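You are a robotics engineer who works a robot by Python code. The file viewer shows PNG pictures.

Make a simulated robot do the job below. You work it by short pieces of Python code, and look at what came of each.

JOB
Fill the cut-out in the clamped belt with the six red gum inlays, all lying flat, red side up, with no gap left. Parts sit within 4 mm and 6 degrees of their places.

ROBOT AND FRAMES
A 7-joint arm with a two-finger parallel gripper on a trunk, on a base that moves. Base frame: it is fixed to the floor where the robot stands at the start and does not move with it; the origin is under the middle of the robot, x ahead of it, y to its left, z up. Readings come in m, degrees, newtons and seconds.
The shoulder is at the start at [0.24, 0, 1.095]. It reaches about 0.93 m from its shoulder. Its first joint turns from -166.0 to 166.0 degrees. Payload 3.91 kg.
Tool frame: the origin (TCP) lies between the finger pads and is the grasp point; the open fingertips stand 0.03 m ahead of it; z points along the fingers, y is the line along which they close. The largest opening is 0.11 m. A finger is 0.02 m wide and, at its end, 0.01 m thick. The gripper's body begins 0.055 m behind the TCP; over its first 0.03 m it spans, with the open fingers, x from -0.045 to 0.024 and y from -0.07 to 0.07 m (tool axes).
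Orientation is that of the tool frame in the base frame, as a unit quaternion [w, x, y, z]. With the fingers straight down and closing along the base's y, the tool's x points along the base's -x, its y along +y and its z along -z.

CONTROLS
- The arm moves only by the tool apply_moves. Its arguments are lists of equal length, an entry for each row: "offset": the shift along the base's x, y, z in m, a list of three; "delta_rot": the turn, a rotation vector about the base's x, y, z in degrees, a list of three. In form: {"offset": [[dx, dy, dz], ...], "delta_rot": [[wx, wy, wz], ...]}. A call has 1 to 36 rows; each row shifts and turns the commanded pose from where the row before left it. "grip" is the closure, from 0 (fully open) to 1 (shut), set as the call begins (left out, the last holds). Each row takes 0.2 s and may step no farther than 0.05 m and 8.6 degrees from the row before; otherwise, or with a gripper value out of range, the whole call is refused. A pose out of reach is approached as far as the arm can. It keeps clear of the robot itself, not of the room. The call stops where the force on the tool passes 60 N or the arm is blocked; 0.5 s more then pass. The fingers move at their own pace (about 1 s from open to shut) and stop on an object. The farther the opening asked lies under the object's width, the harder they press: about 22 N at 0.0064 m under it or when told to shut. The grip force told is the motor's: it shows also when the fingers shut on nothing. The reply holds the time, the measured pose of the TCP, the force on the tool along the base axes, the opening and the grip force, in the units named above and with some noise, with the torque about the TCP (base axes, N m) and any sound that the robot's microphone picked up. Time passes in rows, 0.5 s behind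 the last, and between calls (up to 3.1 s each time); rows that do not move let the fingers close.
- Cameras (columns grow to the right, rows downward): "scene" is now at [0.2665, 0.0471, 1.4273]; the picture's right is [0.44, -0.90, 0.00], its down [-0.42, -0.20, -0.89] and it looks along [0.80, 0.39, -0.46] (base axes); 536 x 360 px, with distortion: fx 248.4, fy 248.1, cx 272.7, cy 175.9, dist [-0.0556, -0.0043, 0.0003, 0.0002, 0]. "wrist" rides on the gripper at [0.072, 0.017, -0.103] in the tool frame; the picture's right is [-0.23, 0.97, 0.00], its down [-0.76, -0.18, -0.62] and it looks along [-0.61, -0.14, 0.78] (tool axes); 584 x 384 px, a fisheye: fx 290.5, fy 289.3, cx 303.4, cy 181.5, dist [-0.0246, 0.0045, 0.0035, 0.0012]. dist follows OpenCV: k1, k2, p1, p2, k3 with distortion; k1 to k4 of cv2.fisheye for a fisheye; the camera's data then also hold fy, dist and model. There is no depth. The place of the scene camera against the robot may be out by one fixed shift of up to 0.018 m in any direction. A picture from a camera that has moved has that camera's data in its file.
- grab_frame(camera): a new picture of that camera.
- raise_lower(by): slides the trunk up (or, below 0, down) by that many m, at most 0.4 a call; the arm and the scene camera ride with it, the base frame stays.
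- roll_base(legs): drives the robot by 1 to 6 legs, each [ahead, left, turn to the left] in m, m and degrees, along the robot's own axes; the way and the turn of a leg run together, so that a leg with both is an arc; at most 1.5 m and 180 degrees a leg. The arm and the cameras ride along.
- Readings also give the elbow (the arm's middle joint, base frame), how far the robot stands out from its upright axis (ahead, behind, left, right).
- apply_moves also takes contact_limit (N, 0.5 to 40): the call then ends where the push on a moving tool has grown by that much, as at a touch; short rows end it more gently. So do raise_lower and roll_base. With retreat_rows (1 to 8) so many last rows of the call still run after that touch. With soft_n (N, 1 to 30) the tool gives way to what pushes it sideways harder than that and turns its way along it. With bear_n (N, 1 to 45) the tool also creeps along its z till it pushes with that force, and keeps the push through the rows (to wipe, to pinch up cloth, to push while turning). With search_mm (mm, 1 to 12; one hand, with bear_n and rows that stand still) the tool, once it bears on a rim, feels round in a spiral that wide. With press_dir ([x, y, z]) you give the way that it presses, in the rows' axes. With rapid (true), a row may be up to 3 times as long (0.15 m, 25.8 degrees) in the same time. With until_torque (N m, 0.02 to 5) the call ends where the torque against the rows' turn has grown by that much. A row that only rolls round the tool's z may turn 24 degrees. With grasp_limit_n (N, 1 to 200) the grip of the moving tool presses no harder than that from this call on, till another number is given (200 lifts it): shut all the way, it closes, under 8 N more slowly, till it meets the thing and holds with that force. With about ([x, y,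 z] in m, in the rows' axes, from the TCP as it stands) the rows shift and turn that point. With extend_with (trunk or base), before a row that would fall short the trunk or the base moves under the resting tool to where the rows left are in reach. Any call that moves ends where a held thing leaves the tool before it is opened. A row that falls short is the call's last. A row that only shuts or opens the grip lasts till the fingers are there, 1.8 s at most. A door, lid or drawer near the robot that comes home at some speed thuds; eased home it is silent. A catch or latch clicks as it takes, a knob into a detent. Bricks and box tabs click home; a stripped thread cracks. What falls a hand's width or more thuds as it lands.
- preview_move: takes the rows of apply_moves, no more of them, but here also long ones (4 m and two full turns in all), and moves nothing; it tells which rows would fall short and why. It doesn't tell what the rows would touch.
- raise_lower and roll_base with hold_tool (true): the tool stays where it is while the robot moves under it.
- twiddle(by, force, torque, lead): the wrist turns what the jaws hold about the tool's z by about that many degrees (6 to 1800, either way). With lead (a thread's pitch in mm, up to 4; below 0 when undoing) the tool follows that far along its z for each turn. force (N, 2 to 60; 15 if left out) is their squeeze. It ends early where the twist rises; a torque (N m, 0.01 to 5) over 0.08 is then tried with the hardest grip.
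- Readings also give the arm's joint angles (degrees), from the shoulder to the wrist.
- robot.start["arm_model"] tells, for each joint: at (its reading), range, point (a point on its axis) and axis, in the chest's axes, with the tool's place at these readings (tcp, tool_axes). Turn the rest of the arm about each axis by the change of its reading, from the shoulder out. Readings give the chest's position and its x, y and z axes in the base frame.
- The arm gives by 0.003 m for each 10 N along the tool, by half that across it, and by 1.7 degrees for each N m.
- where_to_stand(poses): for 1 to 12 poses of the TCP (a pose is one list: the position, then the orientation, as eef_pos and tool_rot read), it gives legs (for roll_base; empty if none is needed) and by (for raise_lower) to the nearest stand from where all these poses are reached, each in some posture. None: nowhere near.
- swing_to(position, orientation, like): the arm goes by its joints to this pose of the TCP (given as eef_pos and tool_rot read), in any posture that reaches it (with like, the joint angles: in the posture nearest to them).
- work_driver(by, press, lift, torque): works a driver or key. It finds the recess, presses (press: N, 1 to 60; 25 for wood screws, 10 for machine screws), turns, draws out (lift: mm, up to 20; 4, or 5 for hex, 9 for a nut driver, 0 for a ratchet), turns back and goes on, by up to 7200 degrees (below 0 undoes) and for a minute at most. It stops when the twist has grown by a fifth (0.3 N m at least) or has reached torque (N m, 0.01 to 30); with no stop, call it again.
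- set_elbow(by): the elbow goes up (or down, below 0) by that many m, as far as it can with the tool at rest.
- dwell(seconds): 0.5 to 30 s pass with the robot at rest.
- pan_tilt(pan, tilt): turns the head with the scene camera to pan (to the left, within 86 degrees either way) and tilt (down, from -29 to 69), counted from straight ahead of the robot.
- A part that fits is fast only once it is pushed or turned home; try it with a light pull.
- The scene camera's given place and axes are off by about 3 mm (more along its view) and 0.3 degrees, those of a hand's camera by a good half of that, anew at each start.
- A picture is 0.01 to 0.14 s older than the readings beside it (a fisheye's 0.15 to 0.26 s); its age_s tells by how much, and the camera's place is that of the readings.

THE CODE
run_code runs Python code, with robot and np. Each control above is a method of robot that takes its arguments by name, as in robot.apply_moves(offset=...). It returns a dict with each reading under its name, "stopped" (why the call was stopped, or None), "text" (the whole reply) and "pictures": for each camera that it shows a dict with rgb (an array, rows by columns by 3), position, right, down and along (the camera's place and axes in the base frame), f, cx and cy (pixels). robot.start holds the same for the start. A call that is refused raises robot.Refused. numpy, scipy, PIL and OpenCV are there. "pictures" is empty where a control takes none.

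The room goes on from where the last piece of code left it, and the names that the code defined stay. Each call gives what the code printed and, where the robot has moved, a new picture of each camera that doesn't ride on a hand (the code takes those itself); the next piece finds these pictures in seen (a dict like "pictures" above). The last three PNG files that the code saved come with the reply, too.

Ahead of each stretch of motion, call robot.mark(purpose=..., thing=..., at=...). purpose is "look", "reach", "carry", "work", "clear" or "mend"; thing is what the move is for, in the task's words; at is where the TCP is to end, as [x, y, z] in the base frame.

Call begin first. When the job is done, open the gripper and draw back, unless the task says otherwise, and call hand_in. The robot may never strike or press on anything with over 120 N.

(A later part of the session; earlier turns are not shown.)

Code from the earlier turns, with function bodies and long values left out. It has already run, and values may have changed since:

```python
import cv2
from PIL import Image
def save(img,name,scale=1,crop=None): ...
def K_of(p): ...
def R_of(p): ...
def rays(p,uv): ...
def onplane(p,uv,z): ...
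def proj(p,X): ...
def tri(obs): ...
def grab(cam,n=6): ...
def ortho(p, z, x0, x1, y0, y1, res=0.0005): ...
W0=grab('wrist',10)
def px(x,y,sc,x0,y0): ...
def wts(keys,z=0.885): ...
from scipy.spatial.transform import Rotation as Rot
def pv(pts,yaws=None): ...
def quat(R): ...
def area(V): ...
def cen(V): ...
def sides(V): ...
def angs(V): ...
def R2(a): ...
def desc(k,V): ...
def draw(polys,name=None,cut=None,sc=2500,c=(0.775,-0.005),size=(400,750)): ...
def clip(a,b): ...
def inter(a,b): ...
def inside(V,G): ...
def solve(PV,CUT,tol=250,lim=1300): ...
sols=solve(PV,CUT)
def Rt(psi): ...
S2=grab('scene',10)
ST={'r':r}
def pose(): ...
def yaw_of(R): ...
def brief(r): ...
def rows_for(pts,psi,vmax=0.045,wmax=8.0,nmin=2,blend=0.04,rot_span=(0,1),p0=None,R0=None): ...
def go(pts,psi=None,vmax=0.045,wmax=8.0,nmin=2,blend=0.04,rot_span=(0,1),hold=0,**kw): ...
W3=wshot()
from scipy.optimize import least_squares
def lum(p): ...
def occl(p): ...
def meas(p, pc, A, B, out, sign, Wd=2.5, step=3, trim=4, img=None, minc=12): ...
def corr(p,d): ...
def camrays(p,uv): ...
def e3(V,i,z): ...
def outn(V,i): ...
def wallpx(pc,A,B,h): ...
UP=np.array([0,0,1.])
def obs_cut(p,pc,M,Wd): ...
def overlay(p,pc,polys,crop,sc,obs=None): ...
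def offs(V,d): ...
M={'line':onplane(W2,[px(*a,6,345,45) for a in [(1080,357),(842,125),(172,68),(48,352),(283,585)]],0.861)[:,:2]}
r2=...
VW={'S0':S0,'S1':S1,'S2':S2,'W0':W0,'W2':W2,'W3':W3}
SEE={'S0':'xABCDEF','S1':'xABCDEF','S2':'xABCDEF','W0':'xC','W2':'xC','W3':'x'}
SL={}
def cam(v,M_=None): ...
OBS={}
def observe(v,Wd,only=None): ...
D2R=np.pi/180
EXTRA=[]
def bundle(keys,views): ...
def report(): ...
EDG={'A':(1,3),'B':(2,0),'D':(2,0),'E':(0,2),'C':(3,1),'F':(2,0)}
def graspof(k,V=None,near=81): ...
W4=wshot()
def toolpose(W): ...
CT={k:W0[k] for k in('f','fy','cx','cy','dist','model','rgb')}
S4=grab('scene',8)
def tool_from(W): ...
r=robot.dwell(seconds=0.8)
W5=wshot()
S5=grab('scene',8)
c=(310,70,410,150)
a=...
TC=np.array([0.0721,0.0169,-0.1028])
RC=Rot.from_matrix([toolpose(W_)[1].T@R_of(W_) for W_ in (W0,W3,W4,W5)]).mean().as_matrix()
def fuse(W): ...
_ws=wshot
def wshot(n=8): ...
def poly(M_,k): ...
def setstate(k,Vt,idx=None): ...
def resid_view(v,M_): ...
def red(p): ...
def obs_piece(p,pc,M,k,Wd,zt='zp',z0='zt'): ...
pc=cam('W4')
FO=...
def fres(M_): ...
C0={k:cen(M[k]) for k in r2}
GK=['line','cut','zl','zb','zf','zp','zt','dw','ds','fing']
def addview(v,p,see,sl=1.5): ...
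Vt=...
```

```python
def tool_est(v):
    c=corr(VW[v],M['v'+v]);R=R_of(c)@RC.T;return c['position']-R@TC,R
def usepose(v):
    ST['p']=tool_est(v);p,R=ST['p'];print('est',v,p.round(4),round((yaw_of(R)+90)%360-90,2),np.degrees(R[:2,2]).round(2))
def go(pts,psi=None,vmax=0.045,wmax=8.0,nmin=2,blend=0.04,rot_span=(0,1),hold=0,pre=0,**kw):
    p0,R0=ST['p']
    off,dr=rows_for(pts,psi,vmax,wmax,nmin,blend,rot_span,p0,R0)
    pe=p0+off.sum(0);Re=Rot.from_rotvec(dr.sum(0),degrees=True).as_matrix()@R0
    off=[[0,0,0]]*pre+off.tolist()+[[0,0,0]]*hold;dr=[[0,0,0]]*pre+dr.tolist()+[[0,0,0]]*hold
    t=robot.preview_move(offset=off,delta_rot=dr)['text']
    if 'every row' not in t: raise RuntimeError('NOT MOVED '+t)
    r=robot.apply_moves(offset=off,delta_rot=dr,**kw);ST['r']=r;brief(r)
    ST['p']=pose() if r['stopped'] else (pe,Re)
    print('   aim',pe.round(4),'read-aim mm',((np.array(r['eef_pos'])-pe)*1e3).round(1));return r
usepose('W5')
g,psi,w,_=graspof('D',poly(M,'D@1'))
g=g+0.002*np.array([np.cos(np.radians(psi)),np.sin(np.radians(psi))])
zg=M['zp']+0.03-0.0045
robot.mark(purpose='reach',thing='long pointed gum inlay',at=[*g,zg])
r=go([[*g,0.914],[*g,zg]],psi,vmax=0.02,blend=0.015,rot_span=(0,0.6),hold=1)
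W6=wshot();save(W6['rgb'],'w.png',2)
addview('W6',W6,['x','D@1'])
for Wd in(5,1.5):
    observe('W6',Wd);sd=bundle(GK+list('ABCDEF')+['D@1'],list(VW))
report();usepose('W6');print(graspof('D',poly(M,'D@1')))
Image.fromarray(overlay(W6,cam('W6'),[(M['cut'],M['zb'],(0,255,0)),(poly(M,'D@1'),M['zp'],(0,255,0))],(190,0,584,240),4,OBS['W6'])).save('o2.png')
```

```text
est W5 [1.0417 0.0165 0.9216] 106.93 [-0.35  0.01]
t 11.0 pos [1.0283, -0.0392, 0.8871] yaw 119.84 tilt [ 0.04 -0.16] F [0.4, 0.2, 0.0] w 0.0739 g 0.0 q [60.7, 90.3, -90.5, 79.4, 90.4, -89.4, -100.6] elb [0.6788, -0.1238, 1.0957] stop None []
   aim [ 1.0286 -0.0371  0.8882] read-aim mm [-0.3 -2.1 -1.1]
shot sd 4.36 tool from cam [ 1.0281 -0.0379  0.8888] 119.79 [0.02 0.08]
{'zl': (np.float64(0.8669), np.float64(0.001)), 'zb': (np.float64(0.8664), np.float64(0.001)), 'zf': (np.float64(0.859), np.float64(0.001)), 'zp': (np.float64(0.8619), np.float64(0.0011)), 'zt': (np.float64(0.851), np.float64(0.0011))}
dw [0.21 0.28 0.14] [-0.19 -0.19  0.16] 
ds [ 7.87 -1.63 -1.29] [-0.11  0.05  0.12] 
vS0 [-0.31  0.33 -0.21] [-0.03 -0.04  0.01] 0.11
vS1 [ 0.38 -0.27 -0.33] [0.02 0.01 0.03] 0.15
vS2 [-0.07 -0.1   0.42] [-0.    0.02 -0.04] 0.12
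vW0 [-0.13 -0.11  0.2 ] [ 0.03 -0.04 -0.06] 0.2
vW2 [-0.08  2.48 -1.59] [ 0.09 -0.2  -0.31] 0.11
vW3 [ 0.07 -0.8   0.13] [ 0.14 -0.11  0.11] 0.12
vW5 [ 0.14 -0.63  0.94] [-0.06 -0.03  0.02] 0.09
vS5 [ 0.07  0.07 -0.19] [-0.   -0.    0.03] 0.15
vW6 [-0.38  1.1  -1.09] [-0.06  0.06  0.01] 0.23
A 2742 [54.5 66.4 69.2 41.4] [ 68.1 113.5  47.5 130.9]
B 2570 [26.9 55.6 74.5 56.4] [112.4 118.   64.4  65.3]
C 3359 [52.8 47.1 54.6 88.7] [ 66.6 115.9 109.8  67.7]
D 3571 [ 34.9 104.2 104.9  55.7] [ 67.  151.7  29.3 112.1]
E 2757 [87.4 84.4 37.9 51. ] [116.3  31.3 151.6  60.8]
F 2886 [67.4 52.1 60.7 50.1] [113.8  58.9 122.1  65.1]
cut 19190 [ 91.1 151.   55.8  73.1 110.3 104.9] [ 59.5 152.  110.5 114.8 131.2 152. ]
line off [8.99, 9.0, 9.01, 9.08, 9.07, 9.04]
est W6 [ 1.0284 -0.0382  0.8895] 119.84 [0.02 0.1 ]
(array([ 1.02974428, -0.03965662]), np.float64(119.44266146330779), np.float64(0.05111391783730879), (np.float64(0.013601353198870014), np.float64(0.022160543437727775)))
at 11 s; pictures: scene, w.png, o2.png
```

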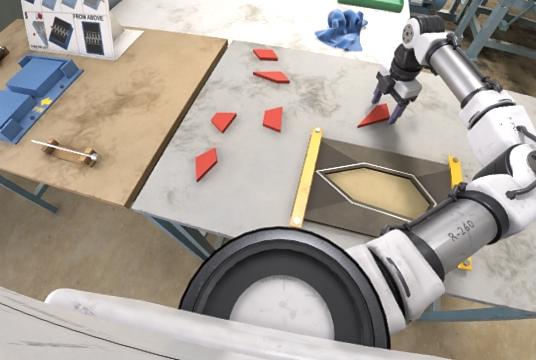

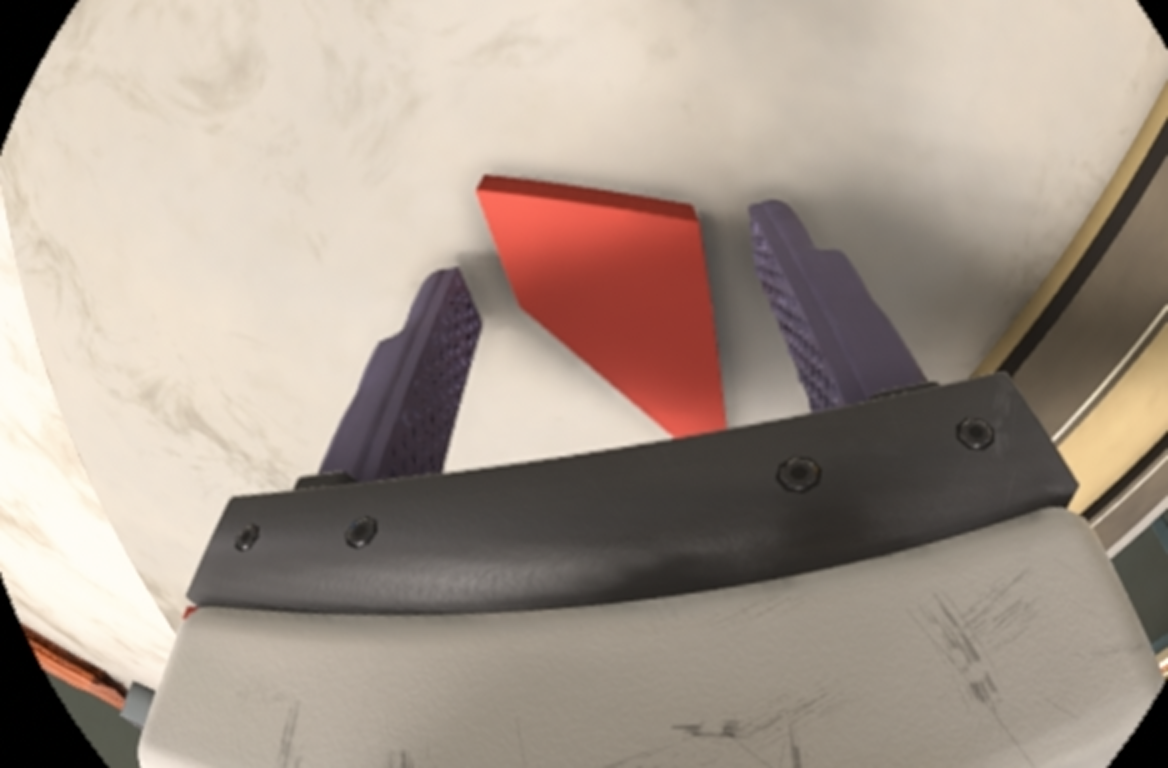

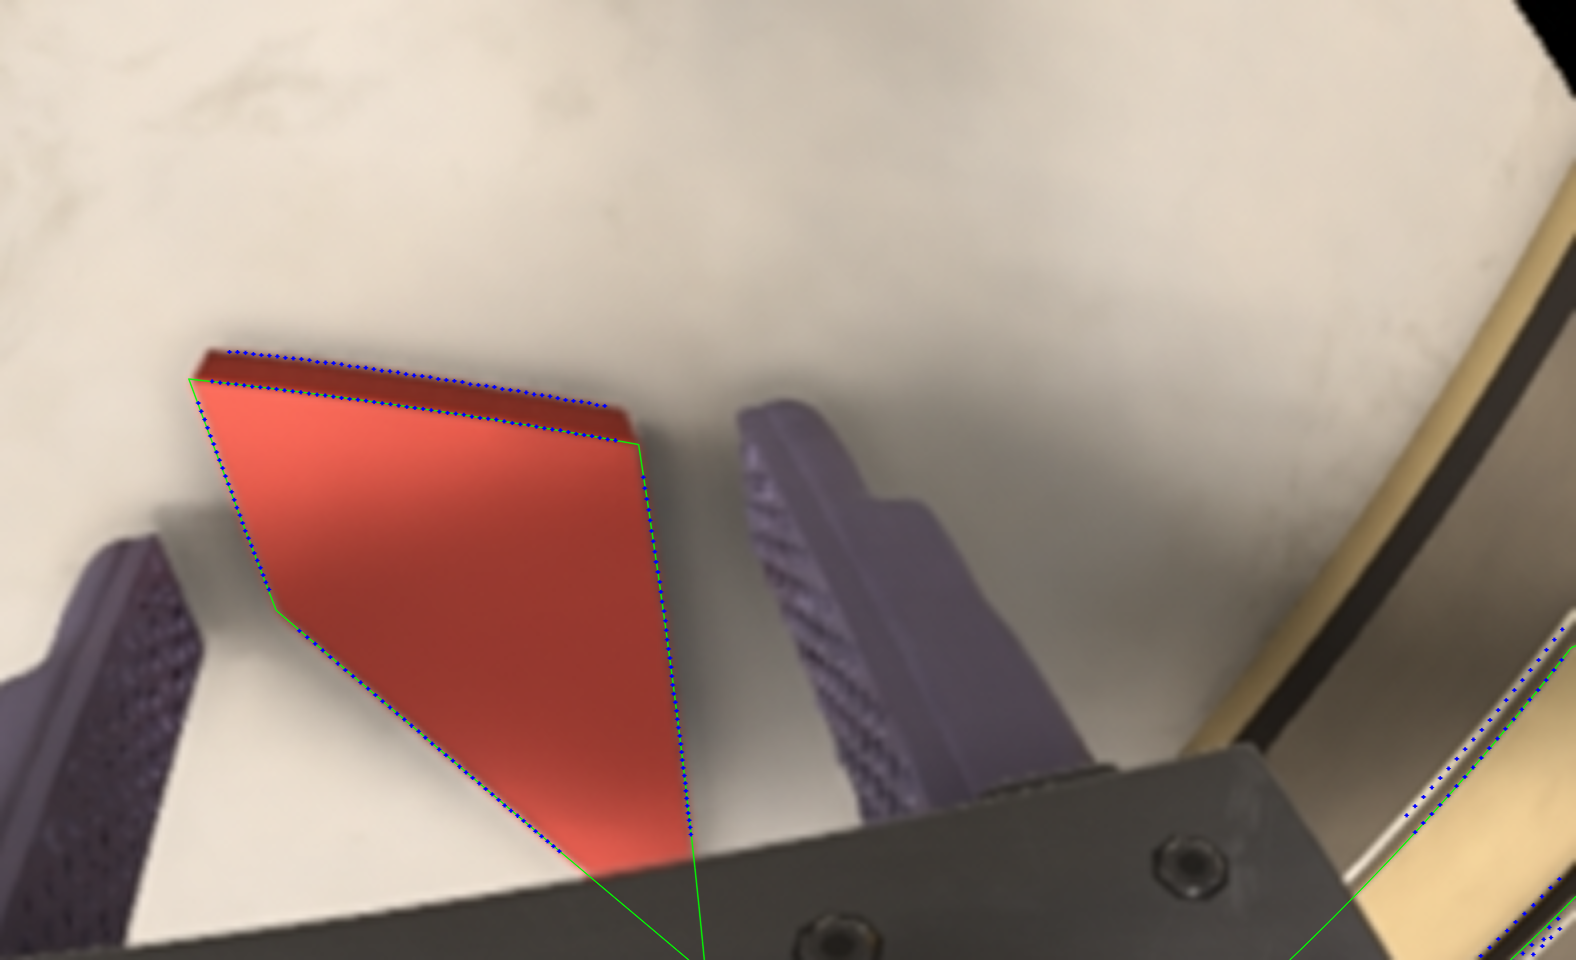

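```python
W6b=wshot()
print(np.abs(W6b['rgbf']-W6['rgbf']).max())
save(np.clip(128+4*(W6b['rgbf']-W6['rgbf']),0,255).astype(np.uint8),'d.png',2)
def edgerep(v):
    print(v,[(o[0],o[1],o[2],len(e),round(float(e.mean()),2),round(float(e.std()),2)) for o,e in zip(OBS[v],resid_view(v,M))])
edgerep('W6');edgerep('W5');edgerep('W3')
VW['W6']=W6b;observe('W6',1.5);edgerep('W6')
```

```text
shot sd 7.45 tool from cam [ 1.0281 -0.0379  0.8888] 119.79 [0.02 0.08]
12.5
W6 [('line', 1, 'zl', 10, -0.09, 0.03), ('cut', 1, 'zb', 10, 1.04, 0.45), ('cut', 1, 'zf', 12, -0.18, 0.04), ('line', 4, 'zl', 20, 0.04, 0.04), ('cut', 4, 'zb', 19, 0.07, 0.05), ('D@1', 0, 'zp', 25, -0.11, 0.08), ('D@1', 1, 'zp', 39, 0.05, 0.05), ('D@1', 2, 'zp', 41, -0.04, 0.09), ('D@1', 3, 'zp', 51, -0.02, 0.06), ('D@1', 3, 'zt', 48, 0.04, 0.09)]
W5 [('line', 0, 'zl', 15, 0.08, 0.02), ('cut', 0, 'zb', 16, -0.11, 0.03), ('cut', 0, 'zf', 17, -0.07, 0.03), ('line', 4, 'zl', 24, -0.09, 0.06), ('cut', 4, 'zb', 19, -0.06, 0.05), ('line', 5, 'zl', 13, -0.02, 0.05), ('cut', 5, 'zb', 16, 0.07, 0.08), ('D@1', 0, 'zp', 24, 0.12, 0.05), ('D@1', 1, 'zp', 40, -0.03, 0.06), ('D@1', 2, 'zp', 62, 0.06, 0.05)]
W3 [('line', 0, 'zl', 14, 0.07, 0.05), ('cut', 0, 'zb', 15, -0.08, 0.06), ('cut', 0, 'zf', 16, 0.1, 0.05), ('line', 1, 'zl', 29, -0.03, 0.04), ('cut', 2, 'zb', 20, -0.02, 0.11), ('line', 3, 'zl', 29, 0.05, 0.03), ('cut', 3, 'zb', 26, -0.06, 0.16), ('line', 4, 'zl', 35, 0.02, 0.04), ('line', 5, 'zl', 16, 0.05, 0.05), ('cut', 5, 'zb', 18, -0.23, 0.05), ('cut', 5, 'zf', 19, 0.12, 0.09)]
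W6 [('line', 1, 'zl', 10, -0.08, 0.04), ('cut', 1, 'zb', 10, 0.8, 0.06), ('cut', 1, 'zf', 12, -0.18, 0.04), ('line', 4, 'zl', 20, 0.04, 0.04), ('cut', 4, 'zb', 19, 0.07, 0.05), ('D@1', 0, 'zp', 25, -0.1, 0.06), ('D@1', 1, 'zp', 40, 0.06, 0.05), ('D@1', 2, 'zp', 41, -0.04, 0.09), ('D@1', 3, 'zp', 51, -0.01, 0.06), ('D@1', 3, 'zt', 48, 0.03, 0.1)]
at 11 s; pictures: d.png
```

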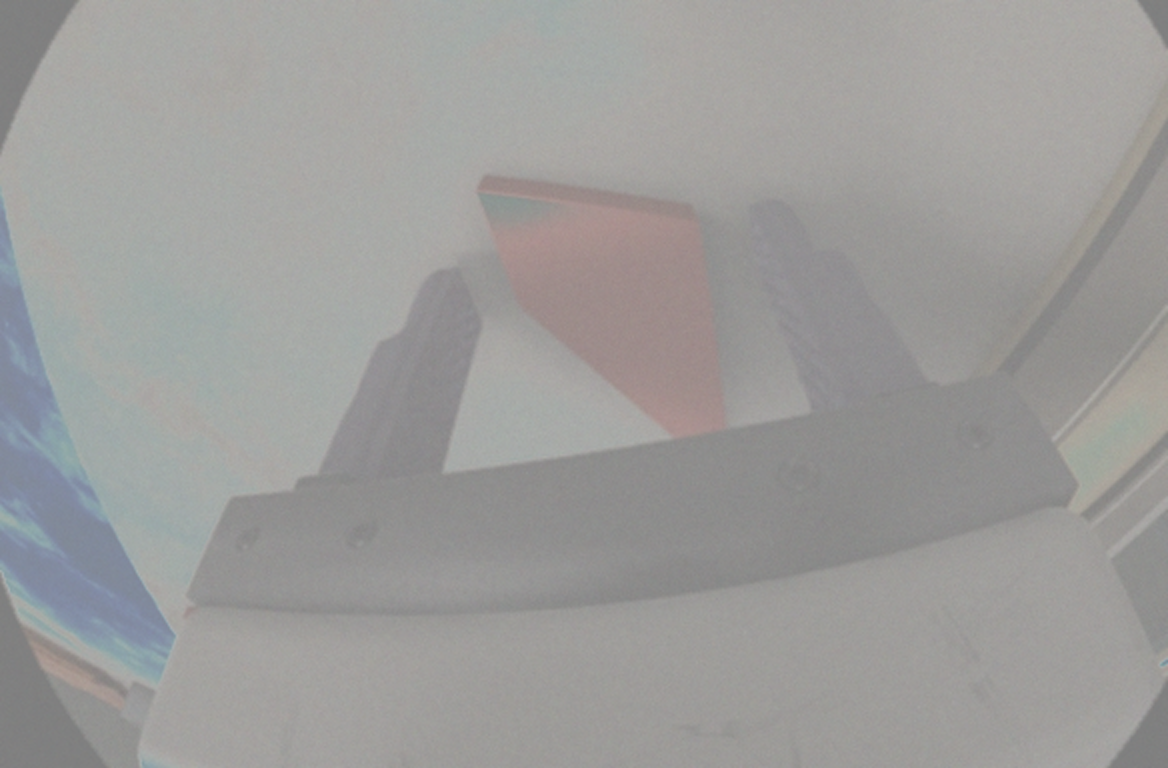

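```python
def flow(pa,ca,pb,cb,z,box,res=0.0005):
    def o(p,c):
        xs=np.arange(box[1],box[0],-res); ys=np.arange(box[3],box[2],-res);Y,X=np.meshgrid(ys,xs)
        uv=proj(c,np.stack([X.ravel(),Y.ravel(),np.full(X.size,z)],1)).astype(np.float32).reshape(X.shape+(2,))
        im=cv2.remap(np.log(lum(p)+5),uv[...,0],uv[...,1],cv2.INTER_CUBIC)
        bad=cv2.remap((occl(p)|(red(p)>25)|(lum(p)<130)).astype(np.uint8),uv[...,0],uv[...,1],cv2.INTER_NEAREST,borderValue=1)
        return cv2.GaussianBlur(im,(0,0),1)-cv2.GaussianBlur(im,(0,0),4),cv2.dilate(bad,np.ones((17,17),np.uint8)),X,Y
    a,ma,X,Y=o(pa,ca);b,mb,_,_=o(pb,cb);out=[];h=20;s=8
    for i in range(h+s,a.shape[0]-h-s,24):
        for j in range(h+s,a.shape[1]-h-s,24):
            if ma[i-h:i+h,j-h:j+h].any() or mb[i-h-3:i+h+3,j-h-3:j+h+3].any(): continue
            c=cv2.matchTemplate(b[i-h-s:i+h+s,j-h-s:j+h+s],a[i-h:i+h,j-h:j+h],cv2.TM_CCOEFF_NORMED)
            y,x=np.unravel_index(c.argmax(),c.shape)
            if c.max()<0.8 or min(x,y)==0 or max(x,y)==2*s: continue
            q=c[y-1:y+2,x-1:x+2];g=np.array([q[2,1]-q[0,1],q[1,2]-q[1,0]])/2;hxy=(q[2,2]+q[0,0]-q[0,2]-q[2,0])/4
            d=-np.linalg.solve([[q[2,1]+q[0,1]-2*q[1,1],hxy],[hxy,q[1,2]+q[1,0]-2*q[1,1]]],g)
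            out.append([X[i,j],Y[i,j],-(y+d[0]-s)*res,-(x+d[1]-s)*res])
    return np.array(out)
def simfit(F,c):
    P_=F[:,:2]-c;A=np.zeros((2*len(F),4));A[0::2]=np.c_[np.ones(len(F)),np.zeros(len(F)),P_[:,0],-P_[:,1]];A[1::2]=np.c_[np.zeros(len(F)),np.ones(len(F)),P_[:,1],P_[:,0]]
    x=np.linalg.lstsq(A,F[:,2:].ravel(),rcond=None)[0];return len(F),(x*[1e3,1e3,100,57.3]).round(2),np.std(A@x-F[:,2:].ravel())*1e3
c5=corr(W5,M['dw']);c6=corr(W6b,M['dw'])
box=(0.93,1.25,-0.08,0.15)
print('W4-W5',simfit(flow(W4,c5,W5,c5,0.852,box),c5['position'][:2]))
print('W5-W6',simfit(flow(W5,c5,W6b,c6,0.852,box),c6['position'][:2]))
print('W5-W6 fit',simfit(flow(W5,cam('W5'),W6b,cam('W6'),0.852,box),c6['position'][:2]))
```

```text
W4-W5 (116, array([ 0.19, -0.13, -0.25,  0.16]), np.float64(0.12676337491082126))
W5-W6 (16, array([-0.72,  0.36, -2.68,  0.04]), np.float64(0.11466329172190821))
W5-W6 fit (82, array([-0.45,  0.29, -1.1 ,  0.09]), np.float64(0.13587656031505413))
at 11 s; pictures: none, as the robot has not moved
```

```python
r=robot.dwell(seconds=0.5);ST['r']=r;brief(r)
W7=wshot();c7=corr(W7,M['dw'])
print('W6-W7',simfit(flow(W6b,c7,W7,c7,0.852,box),c7['position'][:2]))
print('W5-W7',simfit(flow(W5,c5,W7,c7,0.852,box),c7['position'][:2]))
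```

```text
t 11.5 pos [1.0282, -0.0392, 0.8873] yaw 119.84 tilt [ 0.04 -0.16] F [0.7, 0.1, 0.3] w 0.0739 g 0.1 q [60.7, 90.4, -90.5, 79.5, 90.4, -89.5, -100.6] elb [0.6788, -0.1238, 1.0957] stop None [('mean force', [0.39, -0.12, -0.07])]
shot sd 2.99 tool from cam [ 1.028  -0.0379  0.8891] 119.77 [0.02 0.07]
W6-W7 (76, array([-0.02,  0.03,  2.11, -0.02]), np.float64(0.11680624239342619))
W5-W7 (83, array([-1.  ,  0.5 , -0.44, -0.01]), np.float64(0.133761432119977))
at 12 s; pictures: scene
```

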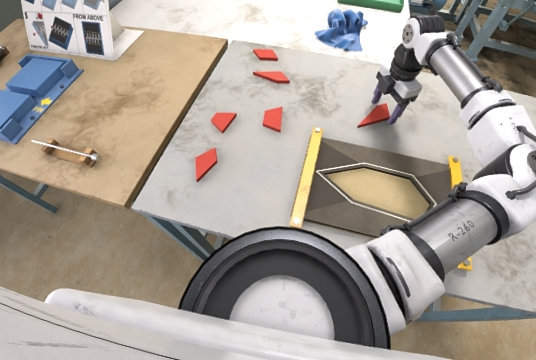

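```python
del VW['W6']
addview('W7',W7,['l','D@1'])
for Wd in(5,1.5):
    observe('W7',Wd);sd=bundle(GK+list('ABCDEF')+['D@1'],list(VW))
report();usepose('W7');print(graspof('D',poly(M,'D@1')))
depth=M['zp']+0.03-ST['p'][0][2];print('depth',depth)
assert 0.003<depth<0.0065
def still(n,**kw):
    r=robot.apply_moves(offset=[[0,0,0]]*n,delta_rot=[[0,0,0]]*n,**kw);ST['r']=r;brief(r);return r
r=still(1,grip=1.0,grasp_limit_n=16)
W8=wshot();save(W8['rgb'],'w.png',4,(190,40,430,240))
```

```text
{'zl': (np.float64(0.8679), np.float64(0.001)), 'zb': (np.float64(0.8673), np.float64(0.001)), 'zf': (np.float64(0.8602), np.float64(0.001)), 'zp': (np.float64(0.8631), np.float64(0.0011)), 'zt': (np.float64(0.8523), np.float64(0.0011))}
dw [0.14 0.3  0.47] [-0.17 -0.16  0.17] 
ds [ 7.78 -1.52 -1.03] [-0.05  0.08  0.1 ] 
vS0 [-0.28  0.43 -0.03] [-0.04 -0.04 -0.  ] 0.11
vS1 [ 0.33 -0.5  -0.16] [ 0.02 -0.    0.04] 0.16
vS2 [-0.01 -0.02  0.37] [ 0.    0.02 -0.02] 0.12
vW0 [-0.02  0.12  0.12] [-0.01 -0.01 -0.03] 0.22
vW2 [ 0.06  2.62 -1.68] [ 0.05 -0.16 -0.28] 0.09
vW3 [ 0.13 -0.41 -0.34] [ 0.08 -0.11  0.15] 0.1
vW5 [0.14 0.03 0.29] [-0.06  0.02  0.01] 0.07
vS5 [ 0.02  0.05 -0.29] [0.   0.01 0.01] 0.15
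vW7 [-0.24  0.11 -0.1 ] [-0.    0.02 -0.02] 0.08
A 2722 [53.9 66.3 68.9 41.3] [ 68.4 113.5  47.5 130.6]
B 2558 [26.7 55.6 74.4 56.3] [112.4 118.1  64.2  65.3]
C 3350 [52.7 47.  54.5 88.7] [ 66.6 116.  109.8  67.6]
D 3569 [ 35.2 104.  105.   55.6] [ 66.8 151.8  29.3 112.1]
E 2752 [87.2 84.3 37.8 50.9] [116.2  31.3 151.5  61. ]
F 2883 [67.3 52.1 60.6 50.1] [113.7  59.  122.1  65.2]
cut 19097 [ 90.9 150.8  55.7  72.9 110.  104.8] [ 59.5 152.  110.5 114.8 131.3 152. ]
line off [9.0, 9.02, 9.01, 9.07, 9.11, 9.07]
est W7 [ 1.0283 -0.0385  0.8883] 119.83 [0.09 0.06]
(array([ 1.02975384, -0.0396632 ]), np.float64(119.55677915205709), np.float64(0.05097792017746616), (np.float64(0.013790779648614748), np.float64(0.022077506406739222)))
depth 0.004803758135377256
t 12.9 pos [1.0283, -0.0392, 0.8874] yaw 119.84 tilt [ 0.04 -0.16] F [-0.4, -0.9, -0.5] w 0.0499 g 15.1 q [60.7, 90.4, -90.5, 79.4, 90.5, -89.5, -100.6] elb [0.6788, -0.1238, 1.0957] stop None [('mean force', [-0.07, -0.15, -0.03])]
shot sd 3.19 tool from cam [ 1.0281 -0.0378  0.8892] 119.77 [0.01 0.06]
at 13 s; pictures: scene, w.png
```

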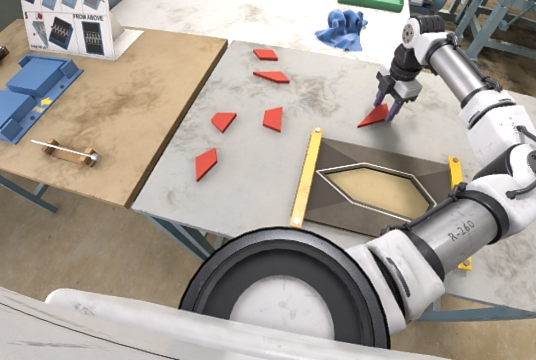

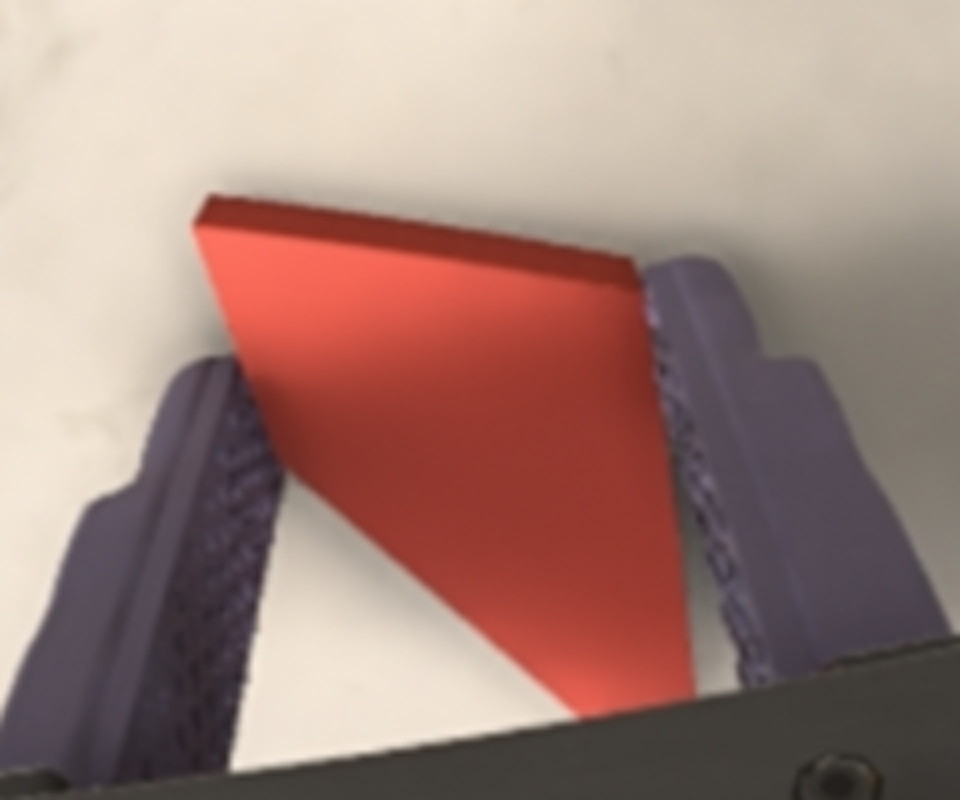

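```python
WALL=[('D',0,4),('D',1,5),('E',1,0),('E',2,1),('C',1,1),('B',0,4),('A',3,4),('A',2,3)]
PAIR=[('D',3,'B',1),('B',3,'A',0),('E',3,'C',0)]
def layout(fo,verbose=True,wts=None):
    # fo: index of F's outer edge
    wall=WALL+[('F',fo,1),('F',(fo+1)%4,2)];pair=PAIR+[('C',2,'F',(fo+3)%4)];ce={k:v[0] for k,v in EDG.items()};ce['F']=(fo+2)%4
    cut=M['cut'];ax=cut[3]-cut[0];ax/=np.linalg.norm(ax);nx=np.array([-ax[1],ax[0]]);ks='ABCDEF';base={}
    wts=wts or {k:1 for k in ks}
    for k in ks:
        n=-outn(M[k],ce[k]);s=1 if k in 'ABD' else -1
        base[k]=(M[k]-cen(M[k]))@R2(np.degrees(np.arctan2(s*nx[1],s*nx[0])-np.arctan2(n[1],n[0]))).T+cen(sols[0][1][k])
    def mk(x): return {k:(base[k]-cen(base[k]))@R2(x[3*i+2]).T+cen(base[k])+x[3*i:3*i+2]*1e-3 for i,k in enumerate(ks)}
    def gaps(x):
        T=mk(x);o={}
        for k,i,j in wall: o[k,'w',j]=-(T[k][[i,(i+1)%4]]-cut[j])@outn(cut,j)[:2]*1e3
        for k,i,l,j in pair: o[k,l]=(T[k][[i,(i+1)%4]]-T[l][j])@outn(T[l],j)[:2]*1e3
        for k in ks:
            Pp=T[k][[ce[k],(ce[k]+1)%4]]-cut[0];u=Pp@ax/0.247
            o[k,'c']=(Pp@nx*1e3-x[20]*(1-u)-x[21]*u)*(1 if k in'ABD' else -1)
        return o
    def f(x): return np.concatenate([(v-(x[18] if key[1]=='w' else x[19]/2 if key[1]=='c' else x[19]))*min(wts[key[0]],wts.get(key[1],9)) for key,v in gaps(x).items()]+[x[20:]*.3])
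    s=least_squares(f,np.zeros(22))
    if verbose: print('F',fo,'cost',round(s.cost,2),'wall,inner,centre',s.x[18:].round(2),{''.join(map(str,k)):v.round(1).tolist() for k,v in gaps(s.x).items()})
    return mk(s.x)
WT={k:0.2 for k in 'ABCDEF'};WT['D']=1;WT['E']=WT['F']=0.07
T=layout(2,wts=WT);T=layout(0,wts=WT)
draw(T,'s.png',M['cut'])
def rigid(V,Tg):
    a=V-V.mean(0);b=Tg-Tg.mean(0);th=np.degrees(np.arctan2((a[:,0]*b[:,1]-a[:,1]*b[:,0]).sum(),(a*b).sum()))
    return th,(lambda p:(p-V.mean(0))@R2(th).T+Tg.mean(0))
th,f=rigid(poly(M,'D@1'),T['D']);p,R=ST['p'];tg=f(p[:2]);psi=(yaw_of(R)+th+90)%360-90
zh=p[2]+M['zb']-M['zt']+0.007
print(tg,psi,zh)
PICK={'D':(p.copy(),R.copy(),W8)}
robot.mark(purpose='carry',thing='long pointed gum inlay',at=[*tg,p[2]+M['zf']-M['zt']])
r=go([[p[0],p[1],0.94],[*tg,0.94],[*tg,zh]],psi,vmax=0.035,blend=0.025,rot_span=(0.15,0.85),hold=3)
W9=wshot();save(W9['rgb'],'w.png',3,(130,0,584,260))
```

```text
F 2 cost 3.13 wall,inner,centre [-0.98  2.61  0.06  0.68] {'Dw4': [-1.0, -1.1], 'Dw5': [-1.0, -1.0], 'Ew0': [0.5, -0.9], 'Ew1': [-0.2, -0.6], 'Cw1': [-2.0, -1.2], 'Bw4': [-0.8, -0.0], 'Aw4': [-0.1, 0.2], 'Aw3': [-0.8, -1.1], 'Fw1': [8.3, -9.8], 'Fw2': [-12.5, 11.0], 'DB': [1.0, 4.1], 'BA': [1.6, 3.5], 'EC': [2.3, 3.8], 'CF': [17.9, -12.3], 'Ac': [2.5, 2.2], 'Bc': [1.5, 2.1], 'Cc': [-0.2, 1.6], 'Dc': [1.3, 1.2], 'Ec': [2.3, 2.4], 'Fc': [12.3, -9.1]}
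F 0 cost 3.14 wall,inner,centre [-0.99  2.58  0.08  0.7 ] {'Dw4': [-1.0, -1.1], 'Dw5': [-1.0, -1.0], 'Ew0': [0.3, -1.2], 'Ew1': [-0.2, -0.6], 'Cw1': [-1.9, -1.3], 'Bw4': [-0.8, -0.0], 'Aw4': [-0.1, 0.2], 'Aw3': [-0.8, -1.1], 'Fw1': [9.0, -10.5], 'Fw2': [-15.7, 13.9], 'DB': [1.0, 4.1], 'BA': [1.6, 3.5], 'EC': [2.1, 3.7], 'CF': [14.6, -9.3], 'Ac': [2.5, 2.1], 'Bc': [1.5, 2.1], 'Cc': [-0.1, 1.4], 'Dc': [1.3, 1.2], 'Ec': [2.3, 2.2], 'Fc': [12.0, -8.9]}
[0.80276135 0.01355282] 83.05502041844642 0.9103389265023171
t 16.0 pos [0.8007, 0.0151, 0.9105] yaw 83.03 tilt [-0.08  0.09] F [0.2, 0.3, -0.9] w 0.0499 g 15.0 q [90.4, 92.7, -87.7, 129.7, 93.6, -90.2, -43.3] elb [0.4998, -0.1864, 1.1142] stop None [('mean force', [-0.11, -0.04, -0.24])]
   aim [0.8028 0.0136 0.9103] read-aim mm [-2.1  1.5  0.2]
shot sd 3.69 tool from cam [0.8017 0.0153 0.9118] 82.98 [-0.   -0.12]
at 16 s; pictures: scene, s.png, w.png
```

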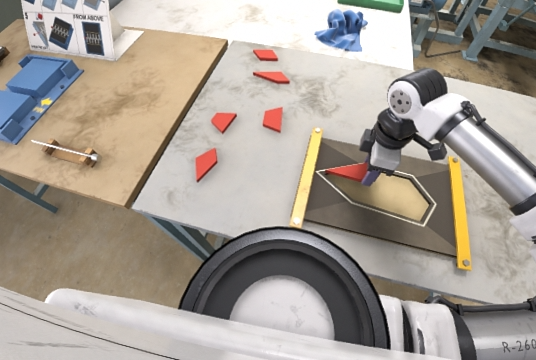

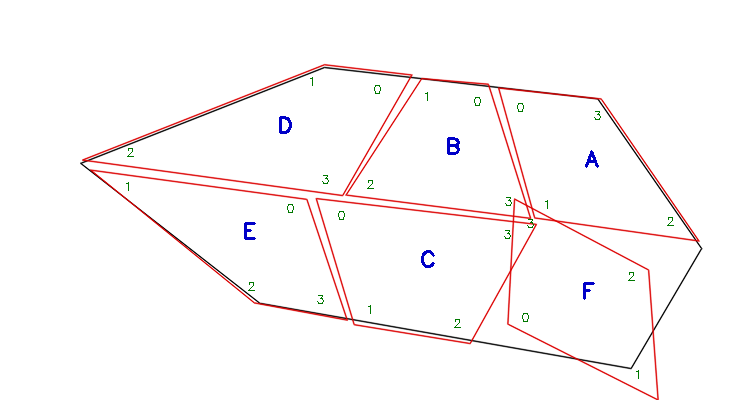

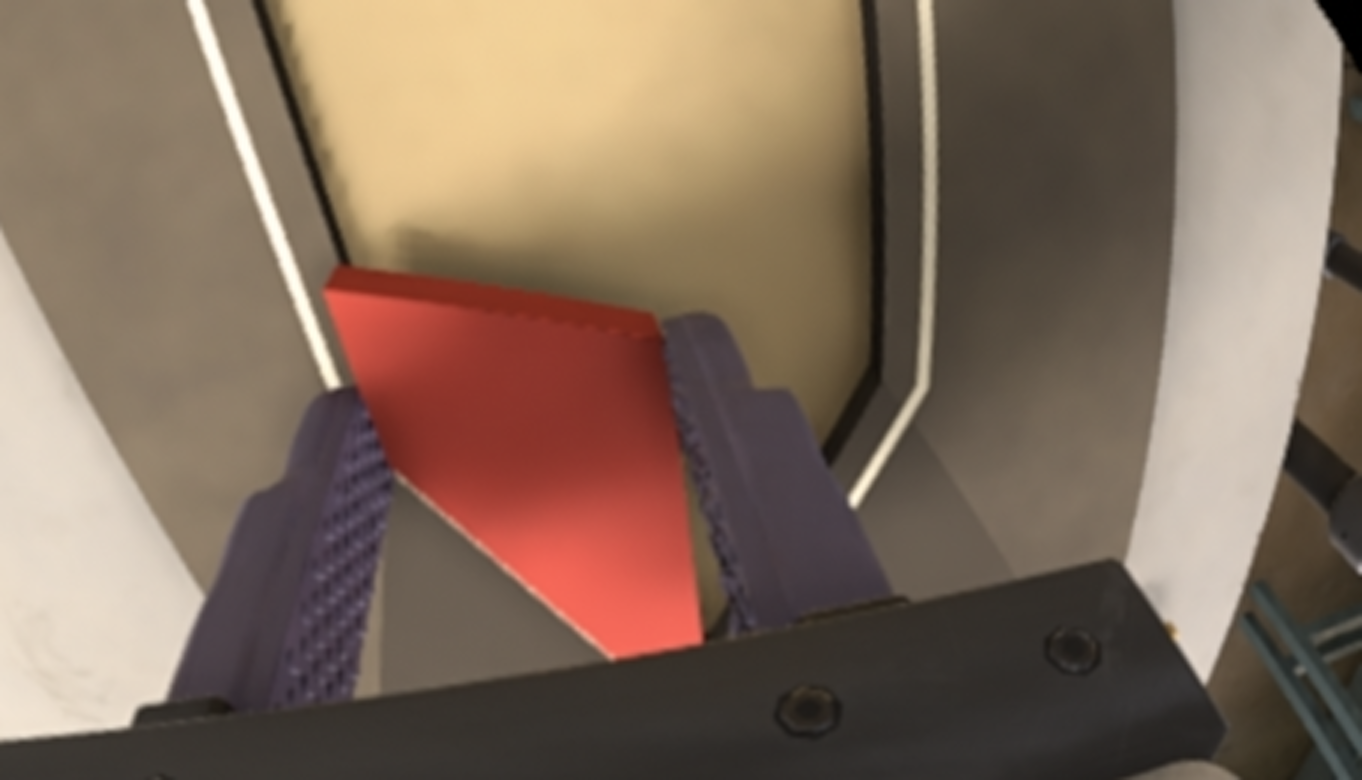

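```python
WALL=[('D',0,4),('D',1,5),('E',1,0),('E',2,1),('C',1,1),('C',2,2),('B',0,4),('A',3,4),('A',2,3)]
PAIR=[('D',3,'B',1),('B',3,'A',0)]
INIT={k:cen(sols[0][1][k]) for k in 'ABCDEF'};INIT['C'],INIT['F']=INIT['F'],INIT['C']
def layout(fo,verbose=True,wts=None):
    wall=WALL+[('F',fo,1)];pair=PAIR+[('E',3,'F',(fo+3)%4),('C',0,'F',(fo+1)%4)];ce={k:v[0] for k,v in EDG.items()};ce['F']=(fo+2)%4
    cut=M['cut'];ax=cut[3]-cut[0];ax/=np.linalg.norm(ax);nx=np.array([-ax[1],ax[0]]);ks='ABCDEF';base={}
    wts=wts or {k:1 for k in ks}
    for k in ks:
        n=-outn(M[k],ce[k]);s=1 if k in 'ABD' else -1
        base[k]=(M[k]-cen(M[k]))@R2(np.degrees(np.arctan2(s*nx[1],s*nx[0])-np.arctan2(n[1],n[0]))).T
    def mk(x): return {k:base[k]@R2(x[3*i+2]).T+INIT[k]+x[3*i:3*i+2]*1e-3 for i,k in enumerate(ks)}
    def gaps(x):
        T=mk(x);o={}
        for k,i,j in wall: o[k,'w',j]=-(T[k][[i,(i+1)%4]]-cut[j])@outn(cut,j)[:2]*1e3
        for k,i,l,j in pair: o[k,l]=(T[k][[i,(i+1)%4]]-T[l][j])@outn(T[l],j)[:2]*1e3
        for k in ks:
            Pp=T[k][[ce[k],(ce[k]+1)%4]]-cut[0];u=Pp@ax/0.247
            o[k,'c']=(Pp@nx*1e3-x[20]*(1-u)-x[21]*u)*(1 if k in'ABD' else -1)
        return o
    def f(x): return np.concatenate([(v-(x[18] if key[1]=='w' else x[19]/2 if key[1]=='c' else x[19]))*min(wts[key[0]],wts.get(key[1],9)) for key,v in gaps(x).items()]+[x[20:]*1,[(x[18]-x[19])*.05]])
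    s=least_squares(f,np.zeros(22))
    if verbose: print('F',fo,'cost',round(s.cost,3),'wall,inner,centre',s.x[18:].round(2),{''.join(map(str,k)):v.round(1).tolist() for k,v in gaps(s.x).items()})
    return mk(s.x)
def maskred(p,n=11):
    p['occ0']=occl(p).copy();f=p['rgbf']
    m=(f[...,0]>1.7*f[...,1]+5).astype(np.uint8)
    return p['occ0']|(cv2.dilate(m,np.ones((n,n),np.uint8))>0)
def observe(v,Wd,only=None):
    p=VW[v];pc=cam(v);o=[]
    for k in SEE[v]:
        if k in('x','l'):
            if p['model']=='fisheye': p['occ']=maskred(p)
            o+=[x for x in obs_cut(p,pc,M,Wd) if k=='x' or x[0]=='line']
            if p['model']=='fisheye': p['occ']=p['occ0']
        elif only is None: o+=obs_piece(p,pc,M,k,Wd)
    if only: o=[x for x in o if x[0]==only]
    OBS[v]=[x+(camrays(p,x[3]),) for x in o if len(x[3])>=(4 if p['model']=='fisheye' else 1)]
addview('W9',W9,['x'])
observe('W9',5,'line');bundle([],['W9']);observe('W9',1.5)
sd=bundle(GK+list('ABCDEF')+['D@1'],list(VW));report();edgerep('W9')
T=layout(2,wts=WT);T=layout(0,wts=WT);draw(T,'s.png',M['cut'])
def held_fit(W,X0,th=0.0105,free=(1,1,1,1,1,1),Wds=(4,1.5,1.5),prior=(3,3,.3,.5,1.5,3)):
    # X0: top corners in the tool frame; returns fitted corners
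    c=corr(CT,M['dw']);x=np.zeros(6);pv_=np.array([0,0,X0[:,2].mean()])
    mk=lambda x:(X0-pv_)@Rot.from_rotvec(x[3:],degrees=True).as_matrix().T+pv_+x[:3]*1e-3
    for Wd in Wds:
        X=mk(x);ob=[];dn=Rot.from_rotvec(x[3:],degrees=True).apply([0,0,1.])
        for i in range(4):
            A,B=X[i],X[(i+1)%4];n=np.cross(B-A,-dn);n/=np.linalg.norm(n)
            if (c['position']-A)@n<0: ob.append(('h',i,0,meas(W,c,A,B,n,-1,Wd,trim=6,step=2,img=red(W))))
            elif wallpx(c,A,B,-th)>2.5:
                ob.append(('h',i,0,meas(W,c,A,B,-dn,1,min(Wd,2.5),minc=4,trim=6,step=2,img=W['rgbf'][...,0])))
                ob.append(('h',i,1,meas(W,c,A+dn*th,B+dn*th,-dn,1,Wd,minc=6,trim=6,step=2,img=red(W))))
        ob=[o+(rays(c,o[3]),) for o in ob if len(o[3])>3]
        def rs(x):
            X=mk(x);dn=Rot.from_rotvec(x[3:],degrees=True).apply([0,0,1.]);r=[]
            for _,i,b,uv,d in ob:
                n=np.cross(X[i]+b*th*dn-c['position'],X[(i+1)%4]+b*th*dn-c['position']);r.append(d@n/np.linalg.norm(n)*290)
            return r
        def f(x): return np.concatenate([np.sign(e)*np.sqrt(.18*(np.sqrt(1+e*e/.09)-1))/np.sqrt(.04+.01*len(e))*(.3 if o[2] else 1) for e,o in zip(rs(x),ob)]+[x/np.array(prior)])
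        x=least_squares(f,x,method='lm').x
    print('held d',x.round(2),[(o[1],o[2],len(e),round(float(np.median(e)),2),round(float(e.std()),2)) for o,e in zip(ob,rs(x))])
    return mk(x),ob
def intool(V,z,pR): return (np.c_[V,np.full(len(V),z)]-pR[0])@pR[1]
H0,_=held_fit(W8,intool(poly(M,'D@1'),M['zp'],tool_est('W7')),prior=(3,3,.05,.05,.05,3))
H1,ob=held_fit(W9,H0)
usepose('W9');p,R=ST['p'];Xw=H1@R.T+p
print((Xw[:,:2]-T['D'])*1e3,Xw[:,2])
Image.fromarray(overlay(W9,cam('W9'),[(M['cut'],M['zb'],(0,255,0)),(Xw,None,(0,255,255))],(180,0,460,240),5,OBS['W9']+ob)).save('o2.png')
```

```text
{'zl': (np.float64(0.8676), np.float64(0.0009)), 'zb': (np.float64(0.867), np.float64(0.0009)), 'zf': (np.float64(0.8597), np.float64(0.0009)), 'zp': (np.float64(0.8628), np.float64(0.001)), 'zt': (np.float64(0.8519), np.float64(0.001))}
dw [-0.02  0.45  0.69] [-0.1  -0.1   0.15] 
ds [ 7.77 -1.42 -0.88] [-0.05  0.07  0.13] 
vS0 [-0.29  0.5  -0.12] [-0.03 -0.03  0.  ] 0.11
vS1 [ 0.31 -0.43 -0.15] [ 0.02 -0.01  0.05] 0.16
vS2 [ 0.01 -0.05  0.34] [ 0.    0.01 -0.02] 0.12
vW0 [-0.1   0.11  0.18] [-0.01 -0.05 -0.01] 0.21
vW2 [-0.09  2.52 -1.31] [ 0.11 -0.19 -0.18] 0.09
vW3 [ 0.36 -0.57 -0.31] [ 0.09 -0.16  0.25] 0.12
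vW5 [ 0.18 -0.07  0.35] [-0.06  0.02  0.01] 0.06
vS5 [ 0.01  0.02 -0.23] [0.   0.01 0.01] 0.15
vW7 [-0.21  0.04 -0.14] [ 0.02  0.01 -0.01] 0.09
vW9 [-0.12  0.32 -0.06] [-0.03  0.08 -0.09] 0.12
A 2719 [53.9 66.3 68.8 41.3] [ 68.4 113.5  47.5 130.6]
B 2564 [26.9 55.6 74.5 56.3] [112.4 118.1  64.2  65.3]
C 3355 [52.9 47.  54.5 88.7] [ 66.5 115.9 109.8  67.7]
D 3572 [ 35.2 104.  105.   55.7] [ 66.8 151.8  29.3 112.1]
E 2751 [87.2 84.3 37.8 50.9] [116.3  31.3 151.5  60.9]
F 2882 [67.3 52.1 60.7 50.1] [113.7  59.  122.1  65.2]
cut 19077 [ 90.5 151.1  55.7  72.5 109.9 105.1] [ 59.5 152.  110.4 114.8 131.6 151.8]
line off [9.04, 9.07, 9.02, 9.08, 9.16, 9.06]
W9 [('line', 0, 'zl', 11, 0.02, 0.04), ('cut', 0, 'zb', 8, 0.16, 0.04), ('cut', 0, 'zf', 10, -0.24, 0.1), ('line', 1, 'zl', 42, 0.04, 0.07), ('cut', 1, 'zb', 41, -0.02, 0.08), ('cut', 1, 'zf', 40, -0.03, 0.07), ('line', 4, 'zl', 45, 0.02, 0.11), ('cut', 4, 'zb', 27, -0.16, 0.08), ('cut', 4, 'zf', 27, 0.12, 0.09)]
F 2 cost 0.307 wall,inner,centre [-0.24  2.01 -0.08  0.01] {'Dw4': [-0.3, -0.3], 'Dw5': [-0.2, -0.3], 'Ew0': [0.4, -0.2], 'Ew1': [0.3, 0.4], 'Cw1': [0.0, -0.2], 'Cw2': [-0.4, -0.1], 'Bw4': [-0.2, 0.7], 'Aw4': [0.5, 1.0], 'Aw3': [0.0, -0.4], 'Fw1': [0.7, 0.5], 'DB': [0.5, 3.6], 'BA': [1.1, 3.0], 'EF': [3.4, 1.0], 'CF': [1.7, 2.7], 'Ac': [2.2, 1.9], 'Bc': [1.2, 1.8], 'Cc': [1.2, 1.1], 'Dc': [1.0, 0.8], 'Ec': [1.2, 2.2], 'Fc': [2.7, 1.1]}
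F 0 cost 0.359 wall,inner,centre [-0.27  2.05 -0.07  0.01] {'Dw4': [-0.4, -0.3], 'Dw5': [-0.2, -0.3], 'Ew0': [1.1, -0.5], 'Ew1': [0.1, -0.3], 'Cw1': [-0.1, -0.2], 'Cw2': [-0.4, 0.0], 'Bw4': [-0.2, 0.6], 'Aw4': [0.5, 1.0], 'Aw3': [0.0, -0.4], 'Fw1': [0.2, 0.9], 'DB': [0.6, 3.6], 'BA': [1.2, 3.0], 'EF': [0.6, 4.2], 'CF': [5.1, -0.2], 'Ac': [2.2, 1.9], 'Bc': [1.2, 1.8], 'Cc': [1.1, 1.3], 'Dc': [1.0, 0.9], 'Ec': [1.6, 1.5], 'Fc': [3.2, 0.4]}
held d [-0.02  0.72  0.01  0.    0.01  0.35] [(0, 0, 14, -0.01, 0.06), (1, 0, 37, -0.05, 0.05), (2, 0, 21, -0.08, 0.11), (3, 0, 52, -0.04, 0.11), (3, 1, 49, 0.06, 0.13)]
held d [-0.12 -0.1   0.01 -0.06 -0.27 -0.18] [(0, 0, 14, -0.01, 0.06), (1, 0, 37, 0.01, 0.09), (2, 0, 35, 0.01, 0.2), (3, 0, 47, -0.03, 0.54), (3, 1, 49, 0.69, 0.13)]
est W9 [0.8012 0.0155 0.9114] 83.12 [-0.04 -0.07]
[[-1.22467589  2.88956963]
 [-1.30375564  2.89876776]
 [-1.52261574  2.81184983]
 [-1.28742891  2.77980616]] [0.88569904 0.88581709 0.88628867 0.88594363]
at 16 s; pictures: s.png, o2.png
```

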